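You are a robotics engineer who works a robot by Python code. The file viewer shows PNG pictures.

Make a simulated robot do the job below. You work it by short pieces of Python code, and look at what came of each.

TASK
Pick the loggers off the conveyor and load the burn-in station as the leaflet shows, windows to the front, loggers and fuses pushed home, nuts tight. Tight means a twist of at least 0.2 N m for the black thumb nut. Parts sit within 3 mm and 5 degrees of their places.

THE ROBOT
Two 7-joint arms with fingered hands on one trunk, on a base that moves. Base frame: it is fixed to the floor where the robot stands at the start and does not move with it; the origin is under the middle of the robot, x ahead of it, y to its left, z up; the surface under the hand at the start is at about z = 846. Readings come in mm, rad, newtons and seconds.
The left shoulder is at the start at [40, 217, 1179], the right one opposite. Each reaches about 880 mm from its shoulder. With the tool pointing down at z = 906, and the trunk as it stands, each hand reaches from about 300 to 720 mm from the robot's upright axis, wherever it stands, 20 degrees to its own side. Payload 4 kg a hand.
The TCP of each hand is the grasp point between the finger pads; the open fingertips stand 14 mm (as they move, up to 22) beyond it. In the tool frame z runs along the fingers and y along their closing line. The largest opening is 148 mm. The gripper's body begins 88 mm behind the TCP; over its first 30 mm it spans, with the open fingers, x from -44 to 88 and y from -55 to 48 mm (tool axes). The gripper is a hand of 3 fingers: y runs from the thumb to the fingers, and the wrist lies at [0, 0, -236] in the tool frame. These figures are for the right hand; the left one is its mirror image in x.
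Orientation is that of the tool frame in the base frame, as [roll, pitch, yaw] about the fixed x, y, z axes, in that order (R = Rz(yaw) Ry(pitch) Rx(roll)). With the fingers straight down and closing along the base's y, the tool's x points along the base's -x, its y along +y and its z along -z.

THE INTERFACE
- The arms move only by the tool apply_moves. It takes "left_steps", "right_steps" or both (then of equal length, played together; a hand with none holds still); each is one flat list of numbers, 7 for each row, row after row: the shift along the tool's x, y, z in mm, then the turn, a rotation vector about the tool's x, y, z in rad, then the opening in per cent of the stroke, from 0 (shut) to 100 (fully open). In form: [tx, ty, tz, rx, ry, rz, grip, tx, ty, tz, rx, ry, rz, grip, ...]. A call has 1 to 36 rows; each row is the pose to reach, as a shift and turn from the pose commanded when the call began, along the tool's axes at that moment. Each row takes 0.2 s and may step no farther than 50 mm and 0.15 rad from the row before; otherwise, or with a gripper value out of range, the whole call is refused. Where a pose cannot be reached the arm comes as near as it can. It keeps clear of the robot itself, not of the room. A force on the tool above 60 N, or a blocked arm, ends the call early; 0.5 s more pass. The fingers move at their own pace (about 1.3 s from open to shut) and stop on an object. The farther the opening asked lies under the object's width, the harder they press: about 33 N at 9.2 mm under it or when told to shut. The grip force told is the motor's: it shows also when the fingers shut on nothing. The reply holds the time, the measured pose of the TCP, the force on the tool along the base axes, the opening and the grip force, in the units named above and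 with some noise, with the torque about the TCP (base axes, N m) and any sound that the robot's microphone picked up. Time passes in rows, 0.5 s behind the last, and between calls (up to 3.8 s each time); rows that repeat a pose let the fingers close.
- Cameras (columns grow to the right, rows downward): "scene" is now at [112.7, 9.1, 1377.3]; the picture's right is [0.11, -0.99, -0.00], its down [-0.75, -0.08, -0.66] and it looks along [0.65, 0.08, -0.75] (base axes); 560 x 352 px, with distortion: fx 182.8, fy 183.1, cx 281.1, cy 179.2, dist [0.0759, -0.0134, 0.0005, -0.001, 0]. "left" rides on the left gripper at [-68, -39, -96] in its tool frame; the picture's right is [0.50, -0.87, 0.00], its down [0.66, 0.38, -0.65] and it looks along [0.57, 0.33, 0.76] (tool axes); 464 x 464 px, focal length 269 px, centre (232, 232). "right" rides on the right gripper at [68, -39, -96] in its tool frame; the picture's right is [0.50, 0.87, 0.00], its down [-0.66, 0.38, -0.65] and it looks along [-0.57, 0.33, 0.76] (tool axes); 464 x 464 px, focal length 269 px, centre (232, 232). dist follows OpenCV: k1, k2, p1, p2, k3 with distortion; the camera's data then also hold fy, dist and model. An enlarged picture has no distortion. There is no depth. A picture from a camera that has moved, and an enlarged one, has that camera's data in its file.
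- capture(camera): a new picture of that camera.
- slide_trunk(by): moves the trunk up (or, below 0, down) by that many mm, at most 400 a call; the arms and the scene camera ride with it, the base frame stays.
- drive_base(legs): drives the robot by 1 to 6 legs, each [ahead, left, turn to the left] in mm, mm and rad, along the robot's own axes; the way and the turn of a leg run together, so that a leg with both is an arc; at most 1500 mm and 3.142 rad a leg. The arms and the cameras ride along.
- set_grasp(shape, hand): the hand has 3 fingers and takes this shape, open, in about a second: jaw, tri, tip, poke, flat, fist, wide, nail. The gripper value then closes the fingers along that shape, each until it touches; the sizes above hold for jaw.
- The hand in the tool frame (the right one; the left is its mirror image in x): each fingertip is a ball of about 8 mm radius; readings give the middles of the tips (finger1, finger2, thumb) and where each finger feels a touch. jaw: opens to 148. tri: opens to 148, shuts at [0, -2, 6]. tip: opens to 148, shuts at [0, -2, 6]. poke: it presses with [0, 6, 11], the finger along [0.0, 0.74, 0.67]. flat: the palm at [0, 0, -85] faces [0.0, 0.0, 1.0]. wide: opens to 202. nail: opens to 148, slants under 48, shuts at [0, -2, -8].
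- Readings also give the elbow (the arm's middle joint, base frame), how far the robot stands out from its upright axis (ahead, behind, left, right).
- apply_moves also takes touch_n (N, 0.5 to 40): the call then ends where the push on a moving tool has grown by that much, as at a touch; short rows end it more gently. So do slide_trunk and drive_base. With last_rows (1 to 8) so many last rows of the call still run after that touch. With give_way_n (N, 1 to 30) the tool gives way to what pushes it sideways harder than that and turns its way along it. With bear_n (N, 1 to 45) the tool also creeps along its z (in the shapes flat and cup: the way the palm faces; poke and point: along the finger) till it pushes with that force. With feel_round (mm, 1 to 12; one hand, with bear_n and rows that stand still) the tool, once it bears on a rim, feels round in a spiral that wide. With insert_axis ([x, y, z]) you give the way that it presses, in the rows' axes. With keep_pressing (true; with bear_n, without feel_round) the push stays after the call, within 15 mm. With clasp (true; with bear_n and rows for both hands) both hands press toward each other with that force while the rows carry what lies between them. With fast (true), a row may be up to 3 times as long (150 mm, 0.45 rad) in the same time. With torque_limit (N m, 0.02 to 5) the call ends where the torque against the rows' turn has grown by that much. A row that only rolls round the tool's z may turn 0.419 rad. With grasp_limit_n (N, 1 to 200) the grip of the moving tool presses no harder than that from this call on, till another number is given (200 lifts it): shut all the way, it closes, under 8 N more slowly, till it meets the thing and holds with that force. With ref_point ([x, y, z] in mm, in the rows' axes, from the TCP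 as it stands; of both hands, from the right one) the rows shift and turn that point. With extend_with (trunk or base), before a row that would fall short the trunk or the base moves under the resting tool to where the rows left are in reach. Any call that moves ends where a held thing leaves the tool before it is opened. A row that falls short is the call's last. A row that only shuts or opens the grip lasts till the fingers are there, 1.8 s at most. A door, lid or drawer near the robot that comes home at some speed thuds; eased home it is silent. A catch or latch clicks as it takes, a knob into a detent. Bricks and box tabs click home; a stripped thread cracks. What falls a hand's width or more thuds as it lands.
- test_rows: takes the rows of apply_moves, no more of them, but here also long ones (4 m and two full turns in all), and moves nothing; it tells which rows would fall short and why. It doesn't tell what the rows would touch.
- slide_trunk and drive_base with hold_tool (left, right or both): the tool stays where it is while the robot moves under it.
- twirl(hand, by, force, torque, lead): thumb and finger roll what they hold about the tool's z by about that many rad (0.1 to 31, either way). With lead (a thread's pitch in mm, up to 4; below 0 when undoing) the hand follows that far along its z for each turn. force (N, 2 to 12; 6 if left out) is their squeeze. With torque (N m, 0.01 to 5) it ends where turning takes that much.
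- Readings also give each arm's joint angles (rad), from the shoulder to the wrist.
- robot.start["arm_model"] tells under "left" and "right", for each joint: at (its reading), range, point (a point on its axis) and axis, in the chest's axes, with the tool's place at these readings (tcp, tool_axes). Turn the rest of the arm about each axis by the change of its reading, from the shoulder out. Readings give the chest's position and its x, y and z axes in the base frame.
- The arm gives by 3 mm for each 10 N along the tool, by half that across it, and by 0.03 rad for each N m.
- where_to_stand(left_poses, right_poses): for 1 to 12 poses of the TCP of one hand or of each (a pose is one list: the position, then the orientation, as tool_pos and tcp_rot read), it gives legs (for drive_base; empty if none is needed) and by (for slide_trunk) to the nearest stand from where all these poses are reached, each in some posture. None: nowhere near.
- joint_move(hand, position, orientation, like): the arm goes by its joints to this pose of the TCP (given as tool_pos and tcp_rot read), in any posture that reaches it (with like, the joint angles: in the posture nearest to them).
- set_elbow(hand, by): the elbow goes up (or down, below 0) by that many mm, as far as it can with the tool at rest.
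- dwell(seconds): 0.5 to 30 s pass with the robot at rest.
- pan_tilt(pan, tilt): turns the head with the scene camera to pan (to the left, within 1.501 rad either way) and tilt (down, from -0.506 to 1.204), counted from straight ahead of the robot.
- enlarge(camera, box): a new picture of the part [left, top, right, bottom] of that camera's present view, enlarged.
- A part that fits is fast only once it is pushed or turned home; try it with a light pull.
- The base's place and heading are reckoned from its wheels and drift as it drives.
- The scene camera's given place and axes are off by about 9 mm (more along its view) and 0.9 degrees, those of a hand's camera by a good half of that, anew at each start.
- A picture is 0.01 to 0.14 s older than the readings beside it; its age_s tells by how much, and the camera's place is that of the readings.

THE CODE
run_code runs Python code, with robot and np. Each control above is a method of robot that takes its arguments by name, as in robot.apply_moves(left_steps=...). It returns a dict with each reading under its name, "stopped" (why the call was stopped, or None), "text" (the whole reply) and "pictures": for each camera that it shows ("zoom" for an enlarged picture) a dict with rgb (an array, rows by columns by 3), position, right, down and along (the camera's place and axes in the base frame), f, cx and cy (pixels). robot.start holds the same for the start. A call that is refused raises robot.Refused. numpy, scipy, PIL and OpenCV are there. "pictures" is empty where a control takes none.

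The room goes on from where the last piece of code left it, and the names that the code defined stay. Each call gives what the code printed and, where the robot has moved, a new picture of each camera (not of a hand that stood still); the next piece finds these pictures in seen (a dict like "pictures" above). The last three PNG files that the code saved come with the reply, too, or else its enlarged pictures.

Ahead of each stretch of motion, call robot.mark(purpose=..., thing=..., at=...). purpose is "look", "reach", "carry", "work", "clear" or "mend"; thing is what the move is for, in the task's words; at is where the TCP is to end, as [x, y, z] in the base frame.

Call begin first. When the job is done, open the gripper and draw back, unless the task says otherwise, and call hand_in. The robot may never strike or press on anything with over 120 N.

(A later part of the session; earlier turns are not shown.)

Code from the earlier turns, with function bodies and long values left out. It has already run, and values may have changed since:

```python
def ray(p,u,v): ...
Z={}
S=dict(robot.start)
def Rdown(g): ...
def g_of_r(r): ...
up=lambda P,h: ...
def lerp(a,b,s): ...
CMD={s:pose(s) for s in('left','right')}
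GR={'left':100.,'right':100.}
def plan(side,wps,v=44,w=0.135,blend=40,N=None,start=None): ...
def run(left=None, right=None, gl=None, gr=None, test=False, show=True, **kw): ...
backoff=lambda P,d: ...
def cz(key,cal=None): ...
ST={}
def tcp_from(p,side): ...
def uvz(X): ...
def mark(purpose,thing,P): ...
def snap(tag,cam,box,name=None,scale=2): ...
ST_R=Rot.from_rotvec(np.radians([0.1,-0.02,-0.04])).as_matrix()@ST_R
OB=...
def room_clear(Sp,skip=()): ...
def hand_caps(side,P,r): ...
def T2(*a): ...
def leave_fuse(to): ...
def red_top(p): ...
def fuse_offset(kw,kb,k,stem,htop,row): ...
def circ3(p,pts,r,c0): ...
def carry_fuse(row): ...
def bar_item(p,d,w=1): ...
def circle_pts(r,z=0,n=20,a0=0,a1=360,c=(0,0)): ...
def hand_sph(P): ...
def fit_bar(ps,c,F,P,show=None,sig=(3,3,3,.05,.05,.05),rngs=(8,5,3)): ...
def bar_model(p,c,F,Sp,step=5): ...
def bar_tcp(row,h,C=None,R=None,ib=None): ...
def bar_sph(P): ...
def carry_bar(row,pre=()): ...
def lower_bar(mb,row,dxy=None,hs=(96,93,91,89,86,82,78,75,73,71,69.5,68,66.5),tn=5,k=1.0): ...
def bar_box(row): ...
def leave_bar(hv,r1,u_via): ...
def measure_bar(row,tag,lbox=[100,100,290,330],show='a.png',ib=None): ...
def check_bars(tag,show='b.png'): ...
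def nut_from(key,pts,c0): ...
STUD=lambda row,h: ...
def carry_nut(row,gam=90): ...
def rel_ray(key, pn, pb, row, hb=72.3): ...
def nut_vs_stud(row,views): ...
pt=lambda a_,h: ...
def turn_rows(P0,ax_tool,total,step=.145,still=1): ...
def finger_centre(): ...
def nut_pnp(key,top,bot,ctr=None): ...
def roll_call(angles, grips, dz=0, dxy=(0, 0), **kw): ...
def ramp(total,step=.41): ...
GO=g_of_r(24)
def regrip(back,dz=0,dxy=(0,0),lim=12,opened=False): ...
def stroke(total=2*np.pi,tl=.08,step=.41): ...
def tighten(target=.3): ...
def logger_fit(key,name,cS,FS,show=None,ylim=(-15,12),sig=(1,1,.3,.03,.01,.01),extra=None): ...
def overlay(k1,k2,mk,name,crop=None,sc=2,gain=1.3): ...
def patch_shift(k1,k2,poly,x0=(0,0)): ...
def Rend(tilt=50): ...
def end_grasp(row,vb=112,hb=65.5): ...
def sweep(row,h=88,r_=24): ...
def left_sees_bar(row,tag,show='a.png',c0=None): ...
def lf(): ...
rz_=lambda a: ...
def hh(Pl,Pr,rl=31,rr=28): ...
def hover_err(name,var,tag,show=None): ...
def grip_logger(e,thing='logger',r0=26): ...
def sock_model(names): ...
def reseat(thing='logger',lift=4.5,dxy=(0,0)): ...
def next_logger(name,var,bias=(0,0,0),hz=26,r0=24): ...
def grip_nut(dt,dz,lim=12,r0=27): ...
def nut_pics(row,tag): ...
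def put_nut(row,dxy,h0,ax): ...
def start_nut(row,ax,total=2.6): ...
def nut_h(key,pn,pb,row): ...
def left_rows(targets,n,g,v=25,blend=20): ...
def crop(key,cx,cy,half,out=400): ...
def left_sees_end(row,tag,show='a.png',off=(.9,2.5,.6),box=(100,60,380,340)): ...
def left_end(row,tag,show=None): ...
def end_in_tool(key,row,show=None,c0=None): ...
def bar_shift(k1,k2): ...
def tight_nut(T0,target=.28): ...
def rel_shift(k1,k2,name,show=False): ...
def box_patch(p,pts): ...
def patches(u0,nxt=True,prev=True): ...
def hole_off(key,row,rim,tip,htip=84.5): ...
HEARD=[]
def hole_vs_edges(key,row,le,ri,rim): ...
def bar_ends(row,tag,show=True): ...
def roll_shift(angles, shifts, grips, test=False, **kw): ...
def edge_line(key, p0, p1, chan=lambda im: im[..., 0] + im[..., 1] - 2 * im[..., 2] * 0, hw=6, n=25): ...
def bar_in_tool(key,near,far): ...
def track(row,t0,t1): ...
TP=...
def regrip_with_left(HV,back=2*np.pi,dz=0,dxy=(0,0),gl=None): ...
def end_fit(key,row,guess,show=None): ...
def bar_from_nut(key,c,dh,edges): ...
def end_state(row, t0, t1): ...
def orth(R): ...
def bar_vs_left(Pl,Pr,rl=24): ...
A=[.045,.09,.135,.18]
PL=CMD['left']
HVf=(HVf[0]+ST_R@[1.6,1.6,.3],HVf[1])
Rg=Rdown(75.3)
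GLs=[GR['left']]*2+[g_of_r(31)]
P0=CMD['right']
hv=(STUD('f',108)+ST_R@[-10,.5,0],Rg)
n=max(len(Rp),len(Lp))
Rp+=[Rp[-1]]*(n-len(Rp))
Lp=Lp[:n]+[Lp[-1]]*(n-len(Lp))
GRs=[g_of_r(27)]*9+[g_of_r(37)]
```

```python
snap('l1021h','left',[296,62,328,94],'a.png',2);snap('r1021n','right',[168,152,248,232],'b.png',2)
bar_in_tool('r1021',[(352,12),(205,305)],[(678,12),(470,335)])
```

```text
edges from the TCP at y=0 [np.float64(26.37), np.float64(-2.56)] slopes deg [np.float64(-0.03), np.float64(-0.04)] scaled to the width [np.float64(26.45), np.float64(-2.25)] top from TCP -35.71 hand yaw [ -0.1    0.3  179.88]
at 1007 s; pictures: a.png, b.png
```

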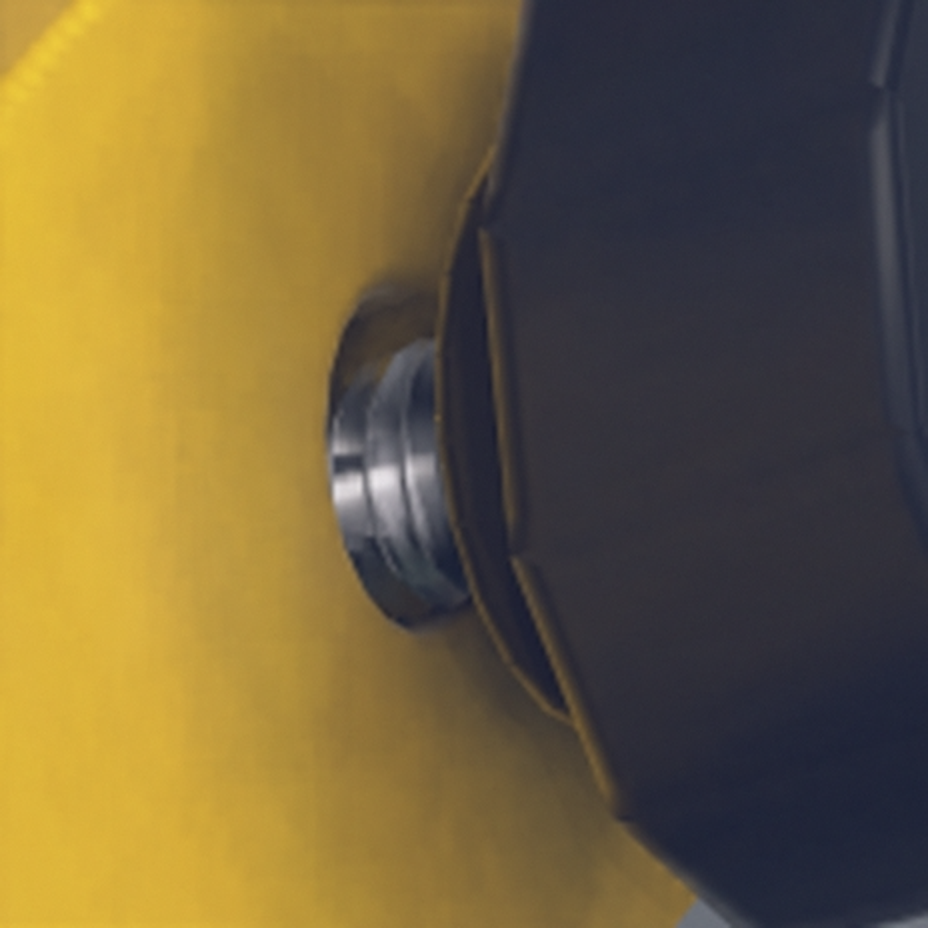

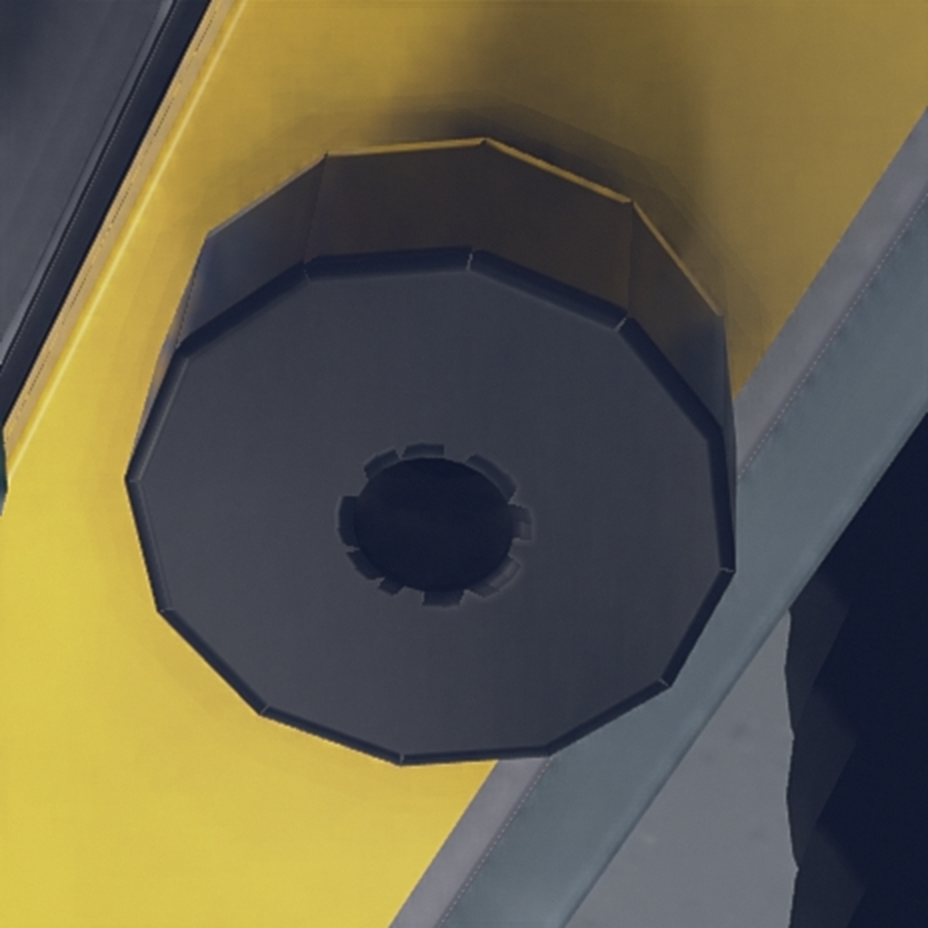

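```python
hole_vs_edges('l1021h','f',[(375,372),(432,340)],[(428,612),(468,598)],[(385,287),(352,315),(331,380),(329,460),(345,545),(380,607),(420,633),(455,615)])
p=cz('r1021n');t,R=tcp_from(Z['r1021n'],'right')
top=[(472,252),(628,317),(720,432),(736,571),(671,688),(551,757),(402,766),(259,715),(159,611),(125,480),(178,347),(306,263)]
c,e,az=nut_from('r1021n',top,STUD('f',91.4));print('nut from TCP',ST_R.T@(c-t),e)
o=bar_from_nut('r1021',c,19.1,[((678,12),(470,335)),((355,503),(165,795)),((350,14),(205,305)),((130,455),(12,700))])
print(ST_R.T@(t-STUD('f',0)),ST_R.T@(CMD['right'][0]-STUD('f',0)))
```

```text
r 3.8164257934025367 [(np.float64(-2.1959549181090745), array([-0.97,  0.23, -0.  ])), (np.float64(3.4011548045130198), array([-0.94,  0.34, -0.  ]))] stud axis off the hole centre by 0.6025999432019726
nut from TCP [ 11.45  -0.7  -15.84] 0.09
[-13.43 -25.48] 0.03
[-13.36  58.26] 0.02
[ 15.07 -11.16] 0.04
[15.27 57.81] 0.03
[-10.47   0.61 109.11] [-10.    0.5 108. ]
at 1007 s; pictures: none, as the robot has not moved
```

```python
NROW='f';P0=CMD['right'];e=np.array([1.,-.5,-34.3]);Pg=(P0[0]+ST_R@e,P0[1]);mark('reach','yellow bar',Pg)
Rp=[(P0[0]+ST_R@np.r_[e[:2],e[2]*s],P0[1]) for s in(.15,.42,.7,.92,1)]
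bar_ends('f','1021',False)
r=run(None,Rp,None,GR['right']);print(HEARD)
snap('r1022','right',[132,132,312,312],'b.png',2);bar_ends('f','1022');snap('l1022h','left',[296,62,328,94],'c.png',2)
```

```text
t 1008.3 stopped: None
  right [ 277.1 -174.1  961.1] err [-0.48  0.5   0.58] [-0.15 -0.11 -0.27] F [0.3, -0.2, 0.0] T [0.03, 0.02, -0.01] op 57.6 gf 0.0 tips [[32.3, 19.4, 5.7], [-31.1, 17.9, 6.7], [0.3, -35.9, 6.0]]
  + right joints allow a turn about the tool's z of : [2.269, -4.363]
[(861.4, 'apply_moves', 'pop'), (926.5, 'apply_moves', 'snap')]
at 1008 s; pictures: scene, right, b.png, a.png, c.png
```

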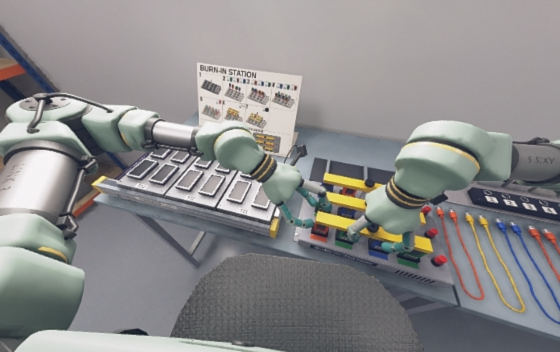

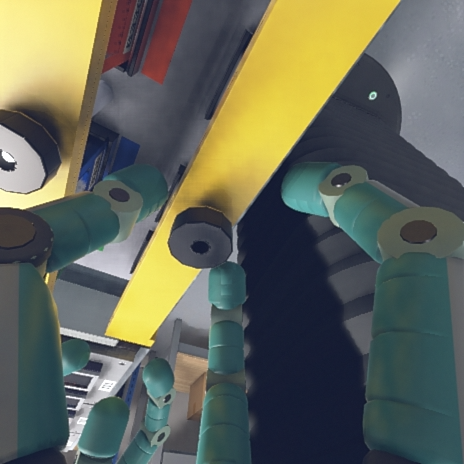

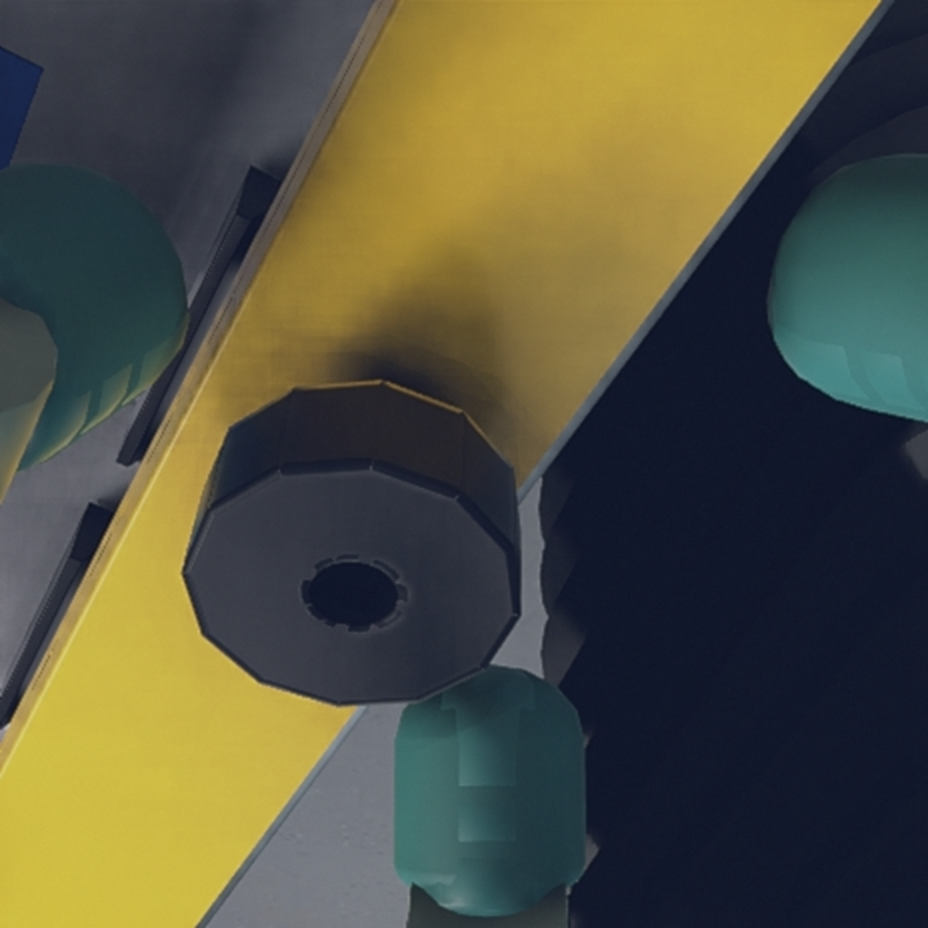

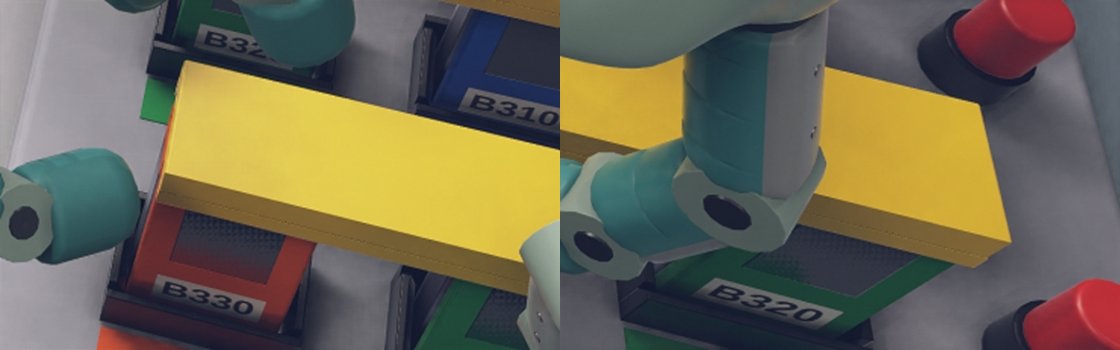

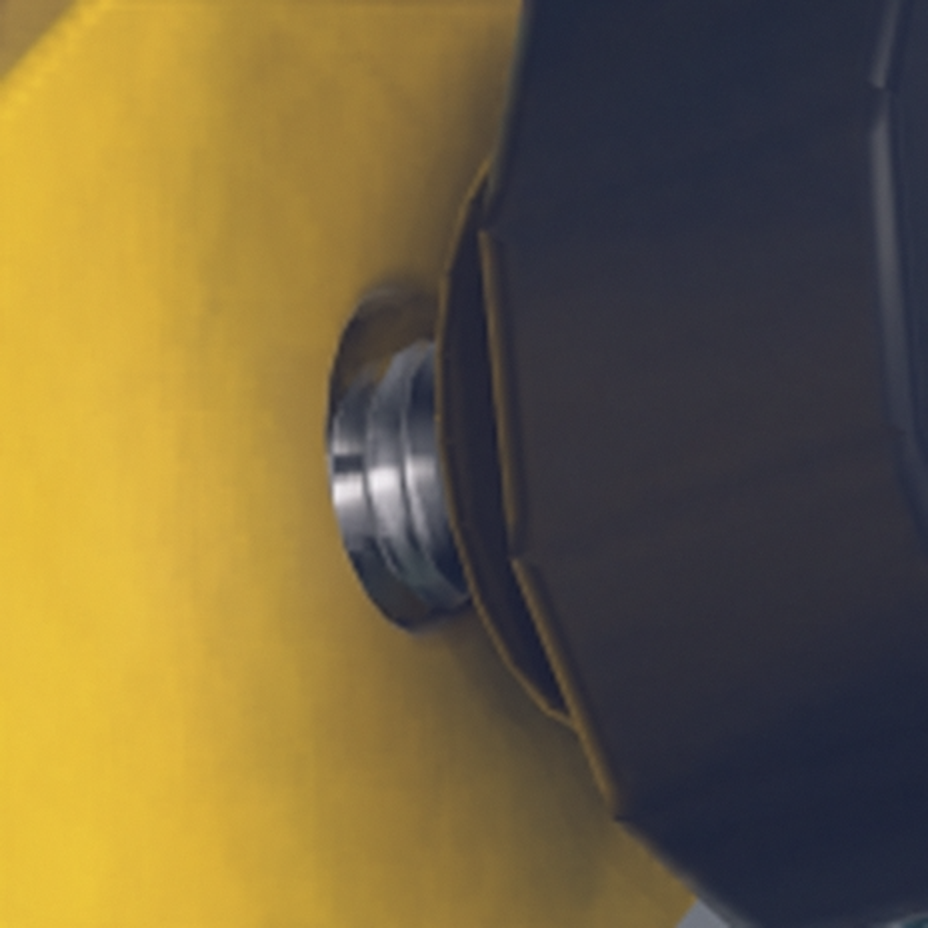

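```python
bar_in_tool('r1022',[(392,14),(165,455)],[(868,14),(535,455)])
bar_in_tool('r1022',[(120,545),(12,755)],[(345,716),(205,915)])
t,R=tcp_from(Z['r1022'],'right')
c,e,az=nut_from('r1022',[(372,461),(458,494),(511,552),(520,615),(487,668),(420,701),(339,706),(260,682),(202,633),(183,573),(212,508),(281,466)],STUD('f',91.4));print('nut from TCP',ST_R.T@(c-t),e)
p=cz('r1022');print(np.linalg.norm(np.array(p['position'])-t),p['f'])
for nm,k,pt_ in(('r980','r980',(102,345)),('r1022','r1022',(188,310))):
    p=cz(k);t,R=tcp_from(Z[k],'right');o,d_=ray(p,(pt_[0]+.5)/2,(pt_[1]+.5)/2);print(nm,(R.T@d_).round(4),ST[k][1]['right_fingertips'][2])
```

```text
edges from the TCP at y=0 [np.float64(25.48), np.float64(-3.67)] slopes deg [np.float64(-0.09), np.float64(0.18)] scaled to the width [np.float64(25.64), np.float64(-3.06)] top from TCP -1.33 hand yaw [ -0.07   0.25 179.82]
edges from the TCP at y=0 [np.float64(25.49), np.float64(-3.76)] slopes deg [np.float64(0.07), np.float64(-0.05)] scaled to the width [np.float64(25.69), np.float64(-3.01)] top from TCP -1.08 hand yaw [ -0.07   0.25 179.82]
nut from TCP [10.45 -0.01 18.02] 0.23
122.4071802996085 692.9
r980 [-0.56  0.07  0.83] [0.5, -35.8, 6.0]
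r1022 [-0.56  0.06  0.82] [0.3, -35.9, 6.0]
at 1008 s; pictures: none, as the robot has not moved
```

```python
mark('work','yellow bar',CMD['right'])
r=roll_shift([0.],[np.zeros(3)],[g_of_r(32.4)],grasp_limit_n=2.5)
snap('r1023','right',[132,132,312,312],'b.png',2);bar_ends('f','1023',False);snap('l1023h','left',[296,62,328,94],'c.png',2);print(HEARD)
TP['f','L']=([(172,130),(215,130),(290,200),(285,228),(162,203)],[(135,255),(175,235),(290,265),(270,335),(110,310)])
TP['f','R']=([(420,150),(440,150),(455,240),(415,272),(300,245),(310,200)],[(130,310),(160,275),(340,285),(290,340),(200,330)])
TX=(0,0);track('f','1022','1023')
```

```text
t 1009.4 None | pos [-9.64  0.56 74.38] gam 75.1 F [0.1, 0.7, 0.3] T [0.01, 0.05, -0.04] gf 0.0 tips [[27.9, 16.2, 5.6], [-26.8, 16.0, 5.2], [1.0, -33.2, 6.0]] touch [[9.2, 7.0, 6.2], [-12.2, 6.8, 5.6], [-1.4, -10.8, 5.0]] room [2.269, -4.363] 
[(861.4, 'apply_moves', 'pop'), (926.5, 'apply_moves', 'snap')]
L bar (array([-0.55,  7.49]), np.float64(0.002)) ref (array([0.26, 0.06]), np.float64(0.002)) moved [-1.81 -0.07]
R bar (array([1.96, 6.94]), np.float64(0.005)) ref (array([0.23, 0.09]), np.float64(0.002)) moved [-1.38 -0.04]
at 1009 s; pictures: scene, right, b.png, c.png
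```

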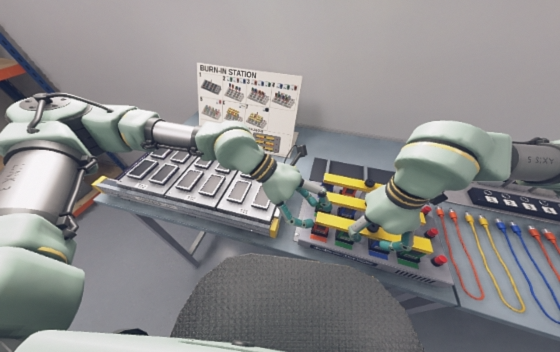

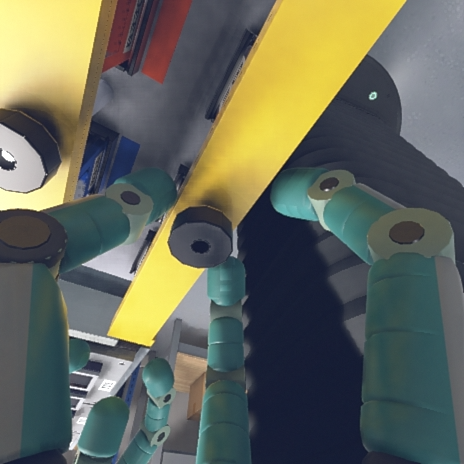

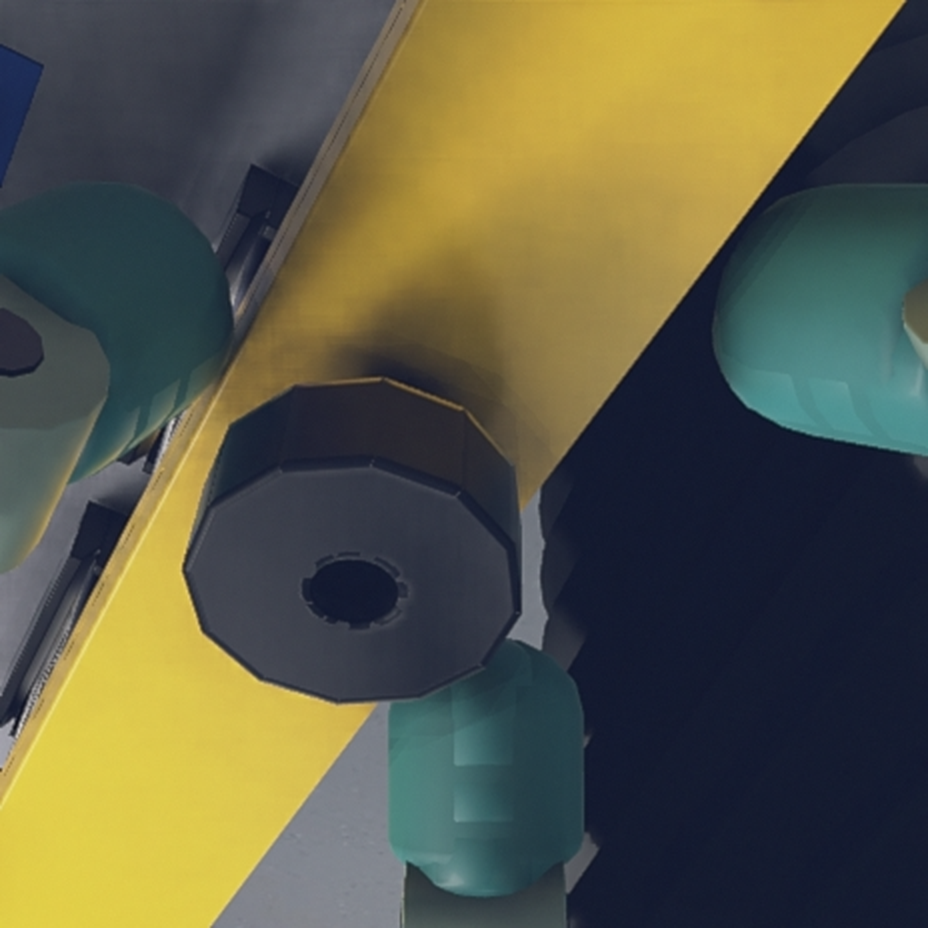

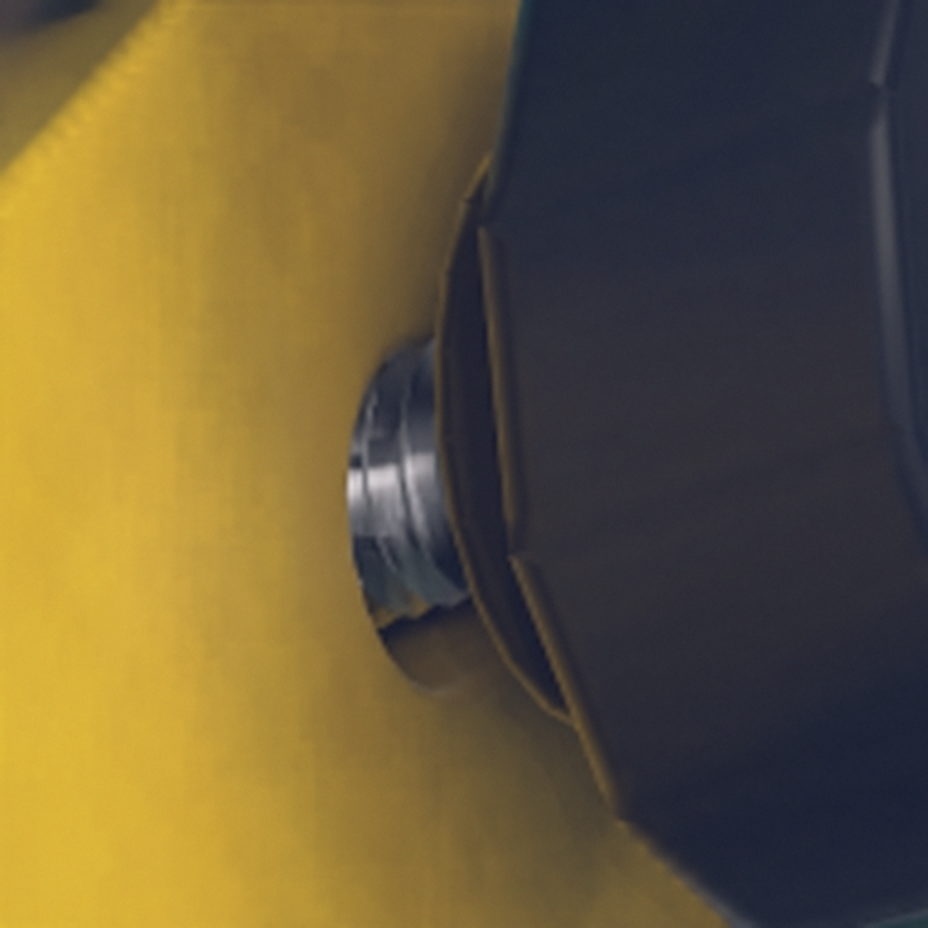

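```python
bar_in_tool('r982',[(452,14),(205,452)],[(715,372),(548,572)]);print(ST['r982'][1]['right_fingertips'])
bar_in_tool('r982',[(140,562),(12,777)],[(330,832),(268,918)])
bar_in_tool('r1023',[(416,14),(262,305)],[(892,14),(540,488)])
bar_in_tool('r1023',[(150,520),(12,788)],[(368,716),(220,918)])
```

```text
edges from the TCP at y=0 [np.float64(-18.86), np.float64(10.47)] slopes deg [np.float64(0.27), np.float64(0.22)] scaled to the width [np.float64(-19.24), np.float64(9.46)] top from TCP -0.6 hand yaw [ 0.04 -0.16  0.04]
[[29.2, 17.6, 5.4], [-29.1, 15.8, 6.1], [0.0, -33.9, 5.6]]
edges from the TCP at y=0 [np.float64(-18.84), np.float64(9.97)] slopes deg [np.float64(0.3), np.float64(-0.3)] scaled to the width [np.float64(-18.9), np.float64(9.8)] top from TCP -2.21 hand yaw [ 0.04 -0.16  0.04]
edges from the TCP at y=0 [np.float64(24.17), np.float64(-5.41)] slopes deg [np.float64(0.25), np.float64(-0.13)] scaled to the width [np.float64(24.52), np.float64(-4.18)] top from TCP -0.03 hand yaw [ -0.1    0.24 179.85]
edges from the TCP at y=0 [np.float64(23.92), np.float64(-5.35)] slopes deg [np.float64(0.02), np.float64(-0.11)] scaled to the width [np.float64(24.16), np.float64(-4.54)] top from TCP -1.11 hand yaw [ -0.1    0.24 179.85]
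at 1009 s; pictures: none, as the robot has not moved
```

```python
sh=[ST_R@[d_,0,0] for d_ in(1.5,3.5,4.8)];mark('mend','yellow bar',(CMD['right'][0]+sh[-1],Rg))
r=roll_shift([0.]*3,sh,[g_of_r(37)]*3)
snap('r1024','right',[132,132,312,312],'b.png',2);bar_ends('f','1024',False);print(HEARD);TX=(0,0);track('f','1023','1024')
```

```text
t 1010.5 None | pos [-4.21  0.74 72.78] gam 75.1 F [-0.3, 0.2, -0.7] T [0.02, 0.0, 0.02] gf 0.0 tips [[32.6, 19.1, 6.3], [-31.8, 17.6, 6.0], [0.7, -37.3, 6.4]] touch [[9.2, 7.0, 6.2], [-12.2, 6.8, 5.6], [-1.4, -10.8, 5.0]] room [2.443, -4.363] 
[(861.4, 'apply_moves', 'pop'), (926.5, 'apply_moves', 'snap')]
L bar (array([ 0.09, -0.12]), np.float64(0.0)) ref (array([-0.06, -0.15]), np.float64(0.002)) moved [ 0.   -0.03]
R bar (array([-0.22, -0.18]), np.float64(0.002)) ref (array([-0.14, -0.17]), np.float64(0.003)) moved [-0.    0.01]
at 1010 s; pictures: scene, right, b.png
```

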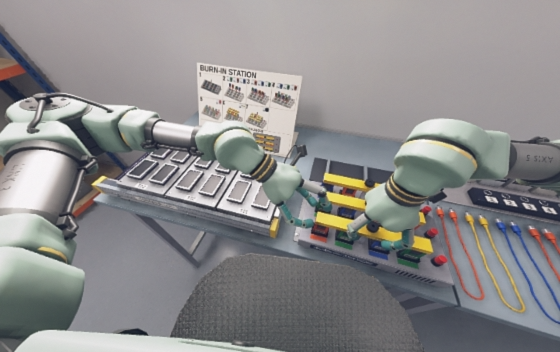

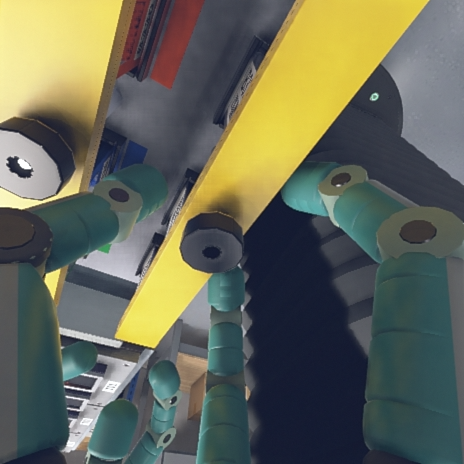

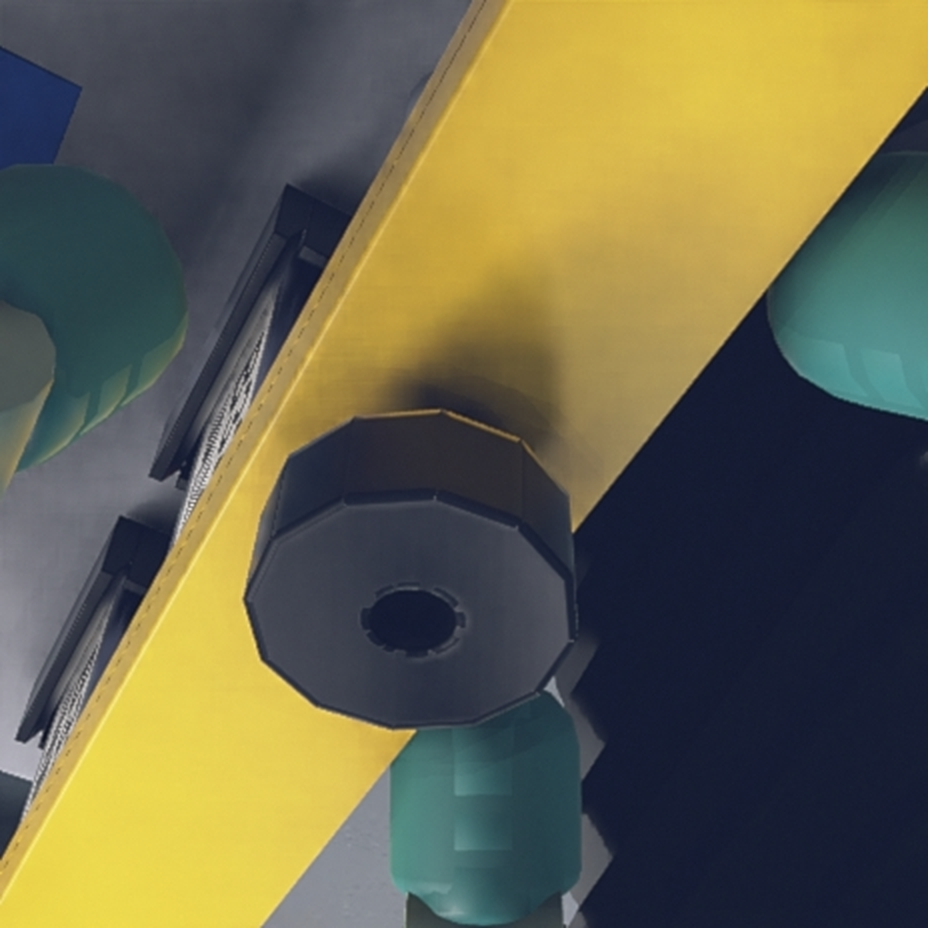

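```python
bar_in_tool('r1024',[(505,14),(280,410)],[(750,312),(588,517)])
bar_in_tool('r1024',[(200,555),(12,885)],[(405,742),(270,918)])
```

```text
edges from the TCP at y=0 [np.float64(18.93), np.float64(-9.96)] slopes deg [np.float64(-0.36), np.float64(-0.1)] scaled to the width [np.float64(19.05), np.float64(-9.65)] top from TCP -0.48 hand yaw [ -0.07   0.22 179.85]
edges from the TCP at y=0 [np.float64(19.03), np.float64(-9.94)] slopes deg [np.float64(-0.01), np.float64(-0.11)] scaled to the width [np.float64(19.19), np.float64(-9.51)] top from TCP -0.35 hand yaw [ -0.07   0.22 179.85]
at 1010 s; pictures: none, as the robot has not moved
```

```python
mark('mend','yellow bar',CMD['right'])
r=roll_shift([0.],[np.zeros(3)],[g_of_r(32.7)],grasp_limit_n=2.5)
snap('r1025','right',[132,132,312,312]);bar_ends('f','1025',False);snap('l1025h','left',[296,62,328,94],'c.png',2);print(HEARD)
TX=(0,0);track('f','1022','1025')
```

```text
t 1011.5 None | pos [-4.24  0.84 72.68] gam 75.1 F [-0.3, 0.0, 0.4] T [0.0, -0.01, 0.01] gf 0.0 tips [[27.1, 15.9, 6.3], [-28.1, 16.0, 5.0], [-0.2, -31.7, 4.3]] touch [[9.2, 7.0, 6.2], [-12.2, 6.8, 5.6], [-1.4, -10.8, 5.0]] room [2.443, -4.363] 
[(861.4, 'apply_moves', 'pop'), (926.5, 'apply_moves', 'snap')]
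L bar (array([-0.11,  0.37]), np.float64(0.001)) ref (array([ 0.22, -0.11]), np.float64(0.002)) moved [-0.13  0.05]
R bar (array([-0.35, -2.13]), np.float64(0.005)) ref (array([ 0.1 , -0.12]), np.float64(0.007)) moved [0.41 0.  ]
at 1012 s; pictures: scene, right, c.png
```

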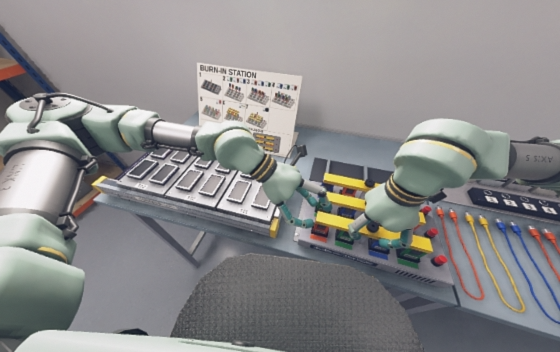

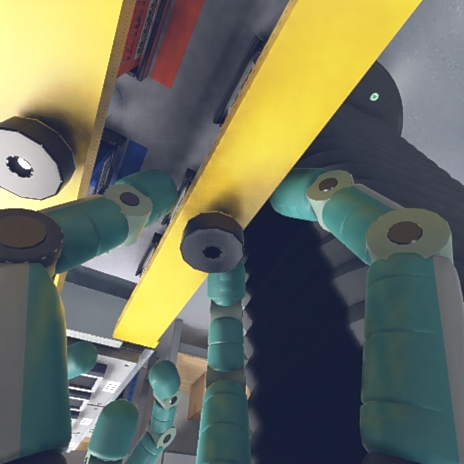

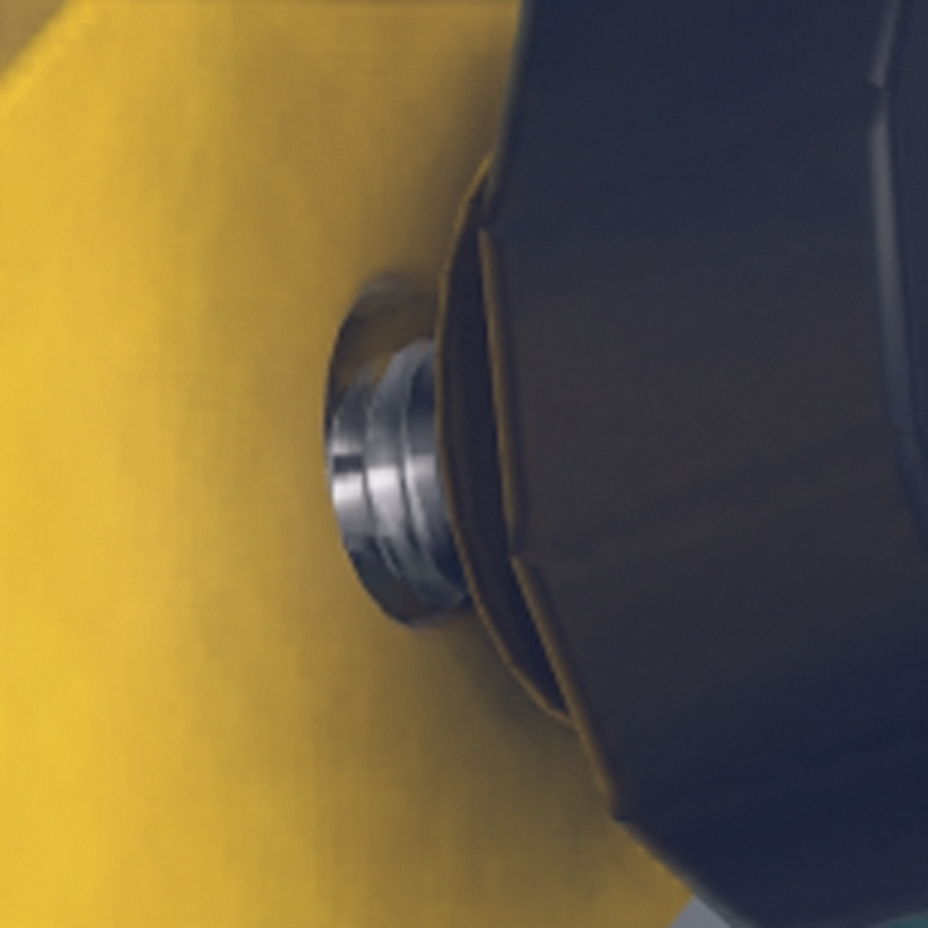

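```python
sh=[ST_R@[-d_,0,0] for d_ in(.8,1.4,1.8,2.2,2.6)];mark('mend','yellow bar',(CMD['right'][0]+sh[-1],Rg))
r=roll_shift([0.]*len(sh),sh,[GR['right']]*len(sh))
snap('r1026','right',[132,132,312,312],'b.png',2);bar_ends('f','1026',False);print(HEARD);TX=(0,0);track('f','1022','1026')
```

```text
t 1012.6 None | pos [-6.53  2.1  73.78] gam 75.1 F [0.2, 0.7, -0.1] T [-0.01, 0.01, 0.01] gf 0.1 tips [[28.4, 15.9, 6.1], [-27.9, 15.6, 6.1], [0.2, -32.8, 6.2]] touch [[9.2, 7.0, 6.2], [-12.2, 6.8, 5.6], [-1.4, -10.8, 5.0]] room [2.443, -4.363] 
[(861.4, 'apply_moves', 'pop'), (926.5, 'apply_moves', 'snap')]
L bar (array([0.01, 0.45]), np.float64(0.001)) ref (array([ 0.27, -0.05]), np.float64(0.002)) moved [-0.13  0.04]
R bar (array([-0.21, -2.01]), np.float64(0.003)) ref (array([ 0.17, -0.04]), np.float64(0.004)) moved [ 0.41 -0.01]
at 1013 s; pictures: scene, b.png
```

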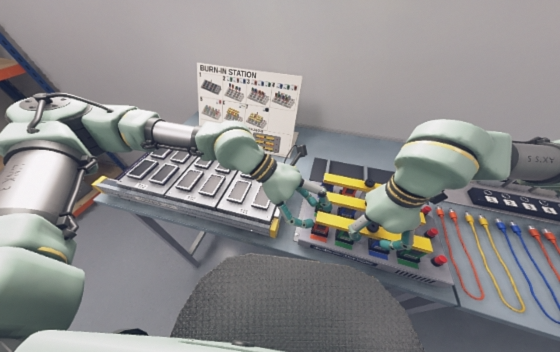

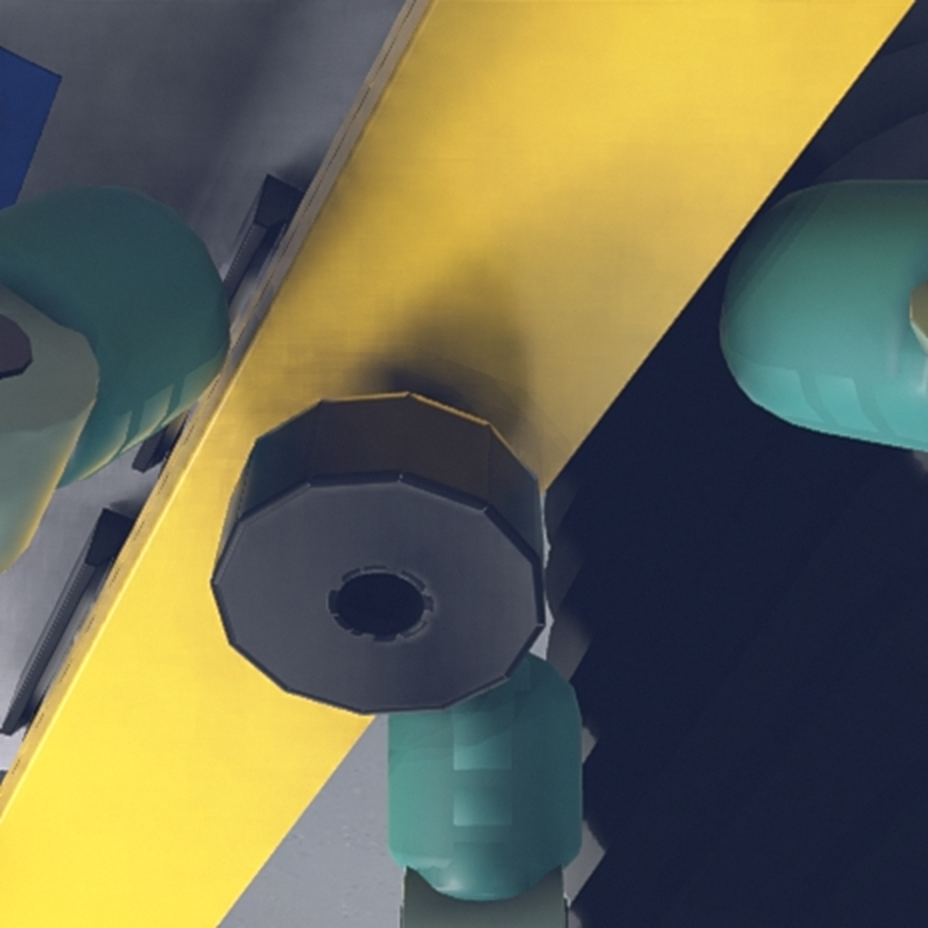

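```python
bar_in_tool('r1026',[(426,14),(272,305)],[(902,14),(556,478)])
sh=[ST_R@[-d_,0,0] for d_ in(.7,1.3,1.7,2.0,2.3,2.6)];mark('mend','yellow bar',(CMD['right'][0]+sh[-1],Rg))
r=roll_shift([0.]*len(sh),sh,[GR['right']]*len(sh))
snap('r1027','right',[132,132,312,312],'b.png',2);bar_ends('f','1027',False);print(HEARD);TX=(0,3);track('f','1022','1027')
```

```text
edges from the TCP at y=0 [np.float64(23.48), np.float64(-5.67)] slopes deg [np.float64(0.04), np.float64(-0.13)] scaled to the width [np.float64(23.67), np.float64(-5.03)] top from TCP -0.66 hand yaw [ -0.33   0.25 179.83]
t 1013.9 None | pos [-9.43  0.92 74.68] gam 75.1 F [0.4, 0.2, 0.5] T [-0.07, 0.03, 0.0] gf 0.1 tips [[28.4, 15.9, 6.1], [-27.9, 15.6, 6.1], [0.2, -32.8, 6.2]] touch [None, None, [0.6, -25.7, 6.4]] room [2.269, -4.363] 
[(861.4, 'apply_moves', 'pop'), (926.5, 'apply_moves', 'snap')]
L bar (array([-0.26,  1.94]), np.float64(0.001)) ref (array([0.25, 0.16]), np.float64(0.002)) moved [-0.45  0.05]
R bar (array([1.64, 5.16]), np.float64(0.004)) ref (array([0.29, 0.22]), np.float64(0.003)) moved [-0.99 -0.05]
at 1014 s; pictures: scene, b.png
```

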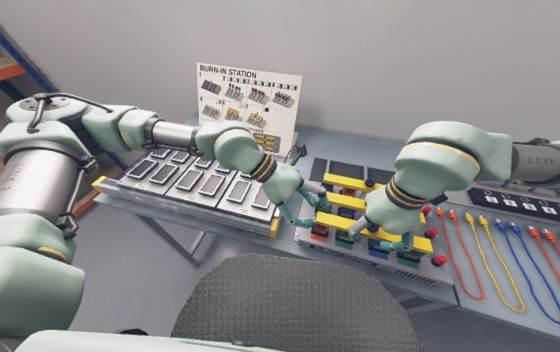

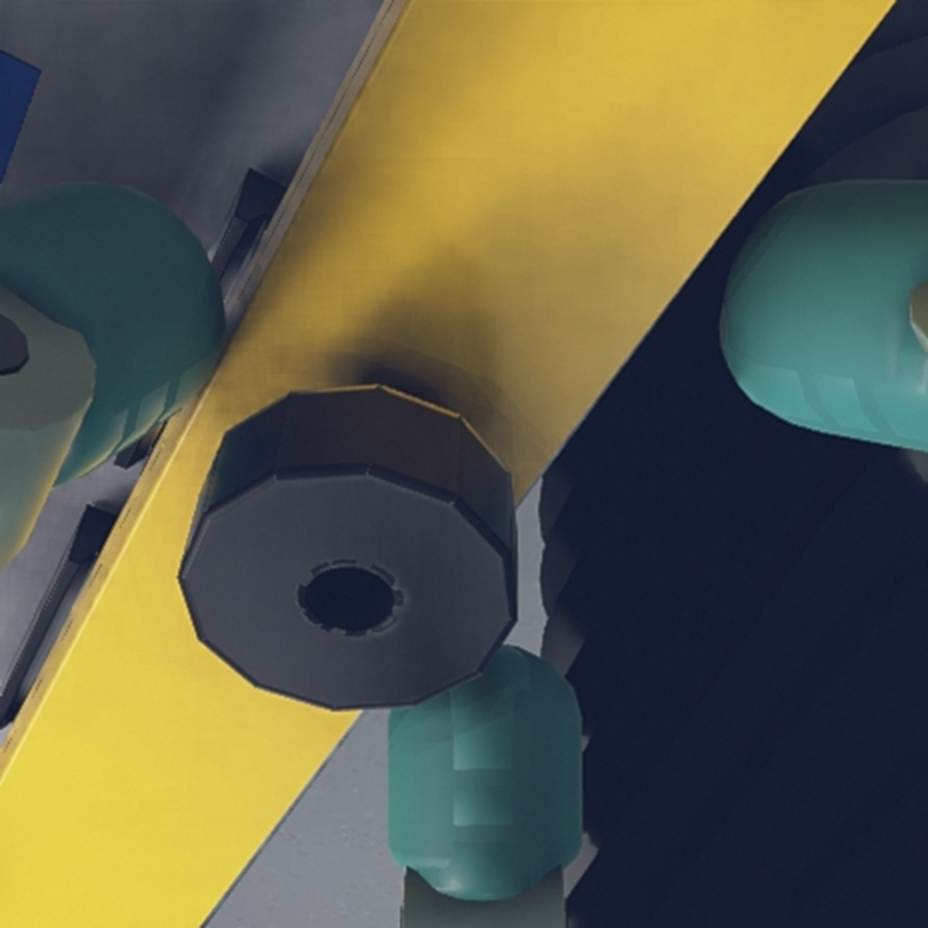

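```python
t,R=tcp_from(Z['r1027'],'right')
c,e,az=nut_from('r1027',[(369,465),(455,498),(508,556),(517,619),(483,672),(417,705),(335,710),(256,686),(198,637),(179,577),(208,512),(277,470)],STUD('f',91.4));nt=ST_R.T@(c-t);print('nut from TCP',nt,e)
X=np.array([nt[0]+.6,nt[1]+.4,nt[2]+.3]);d=lambda x,y,z:ST_R@[x,y,z]
sh=[d(0,0,0),d(1.5,0,4),d(3,0,11),d(4,0,X[2]-1.5),d(8,X[1],X[2]),d(*X),d(*X),d(*X),d(*X)]
G=[g_of_r(37)]*5+[g_of_r(30),GO,GO,0]
mark('reach','black thumb nut',(CMD['right'][0]+sh[-1],Rg))
r=roll_shift([0.]*len(sh),sh,G,grasp_limit_n=12)
snap('r1028','right',[182,162,272,252],'b.png',2);bar_ends('f','1028',False);TX=(0,0);track('f','1027','1028');print(HEARD,finger_centre());snap('l1028h','left',[290,48,350,108],'c.png',2)
```

```text
nut from TCP [10.62  0.14 18.44] 0.21
t 1018.0 None | pos [ 1.96  2.09 92.48] gam 75.1 F [-0.3, 0.5, -0.6] T [-0.01, -0.03, 0.02] gf 8.9 tips [[15.1, 8.9, 6.2], [-15.1, 8.3, 5.3], [0.2, -17.7, 5.9]] touch [[11.4, 6.2, 6.5], [-9.5, 6.5, 4.6], [0.9, -13.1, 5.5]] room [2.443, -4.363] 
L bar (array([-0.48,  0.52]), np.float64(0.001)) ref (array([-0.15,  0.14]), np.float64(0.004)) moved [-0.11  0.06]
R bar (array([-0.14,  0.05]), np.float64(0.006)) ref (array([-0.02,  0.17]), np.float64(0.013)) moved [0.02 0.02]
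[(861.4, 'apply_moves', 'pop'), (926.5, 'apply_moves', 'snap')] [ 0.17 -0.21]
at 1018 s; pictures: scene, right, b.png, c.png
```

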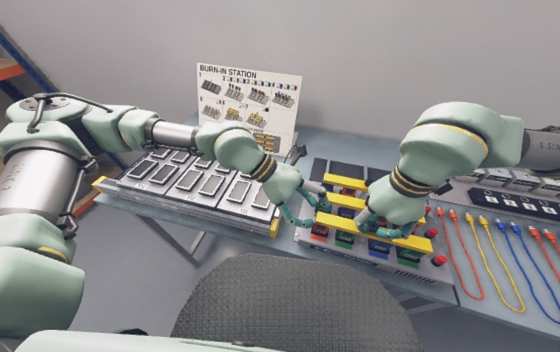

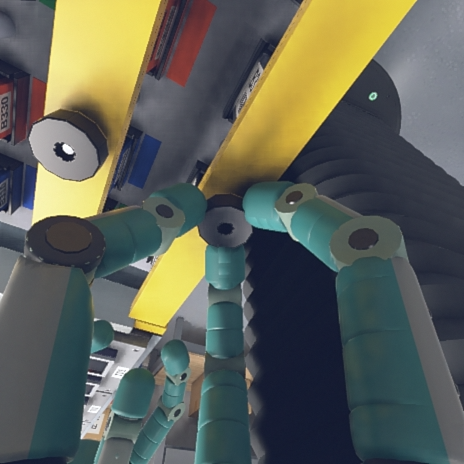

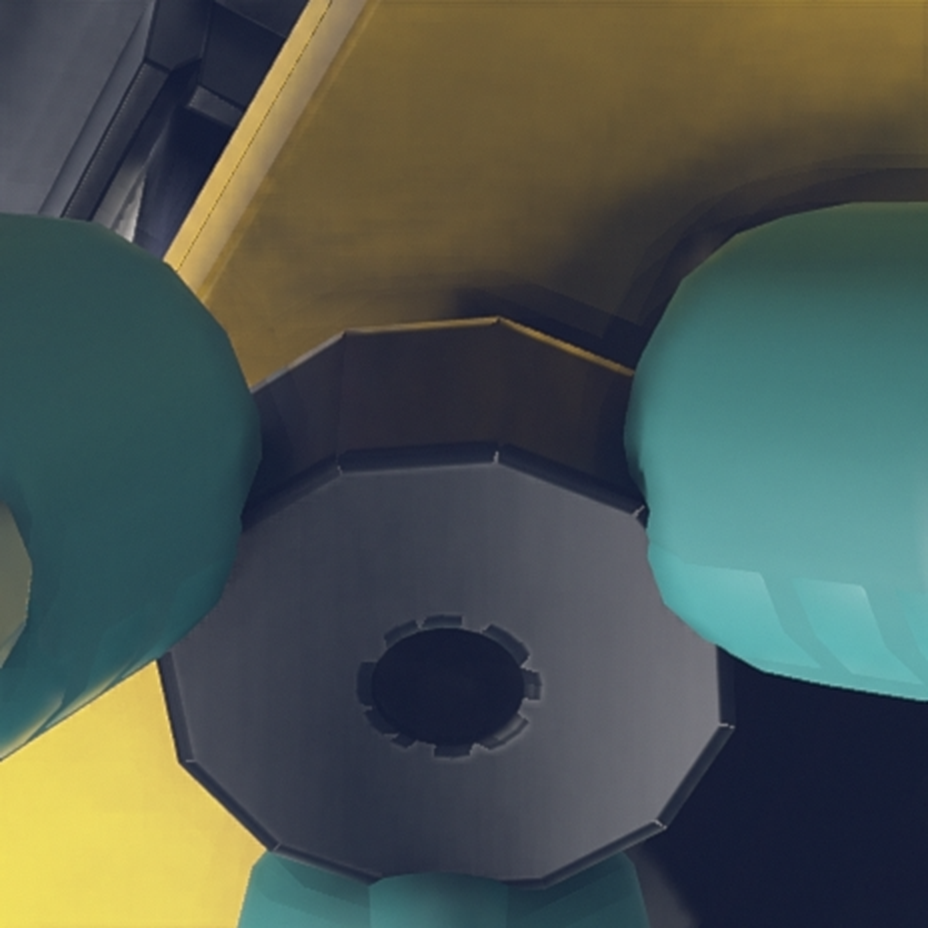

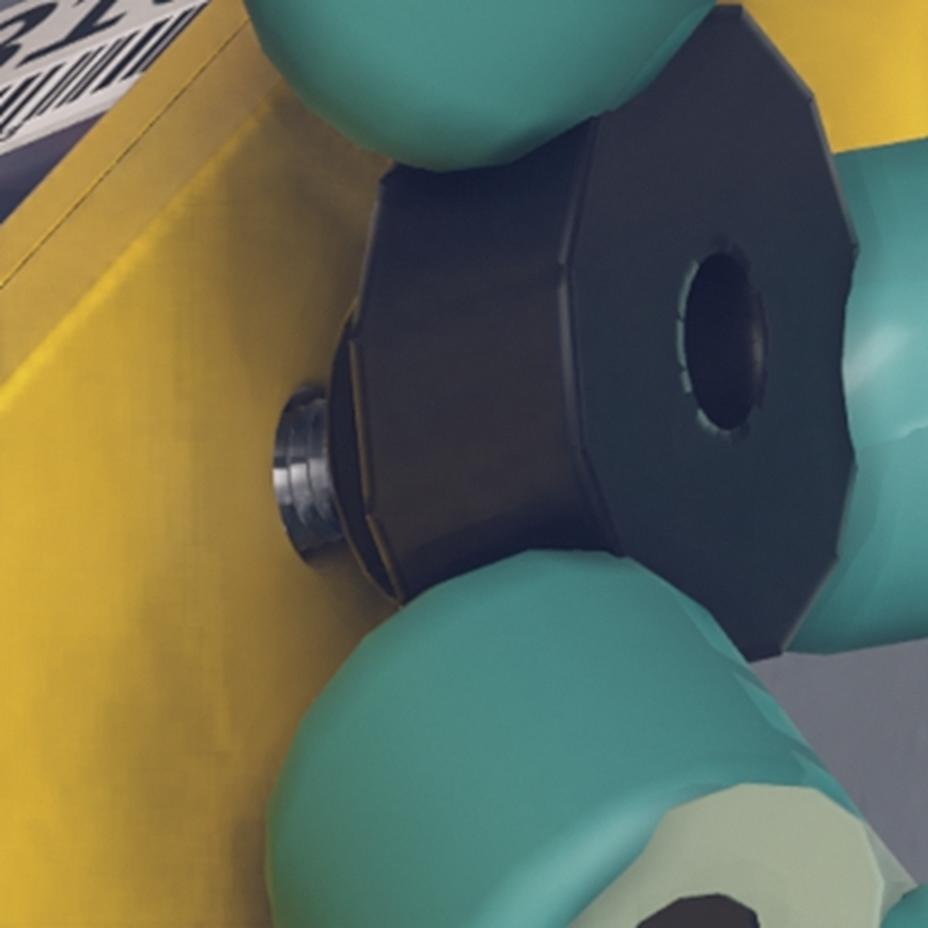

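```python
r=start_nut('f',(0,0),2.25)
snap('r1029','right',[182,162,272,252],'b.png',2);snap('l1029h','left',[290,48,350,108],'c.png',2);print(HEARD,finger_centre())
```

```text
t 1022.0 stopped: None
  right [ 288.9 -176.9  977.9] err [ 0.72 -0.04 -1.36] [ 0.29 -0.11  0.01] F [1.8, -2.3, 5.0] T [0.01, 0.0, 0.01] op 21.8 gf 12.5 tips [[15.1, 8.9, 6.2], [-15.1, 8.3, 5.3], [-0.3, -17.5, 4.9]]
  + right_touch : [[10.9, 5.4, 6.0], [-10.7, 6.4, 5.3], [0.4, -12.7, 5.6]]
  + right joints allow a turn about the tool's z of : [0.175, -6.283]
sank -1.3999999999999773 None [ 2.53  0.69 91.08]
[(861.4, 'apply_moves', 'pop'), (926.5, 'apply_moves', 'snap')] [ 0.17 -0.08]
at 1022 s; pictures: scene, right, b.png, c.png
```

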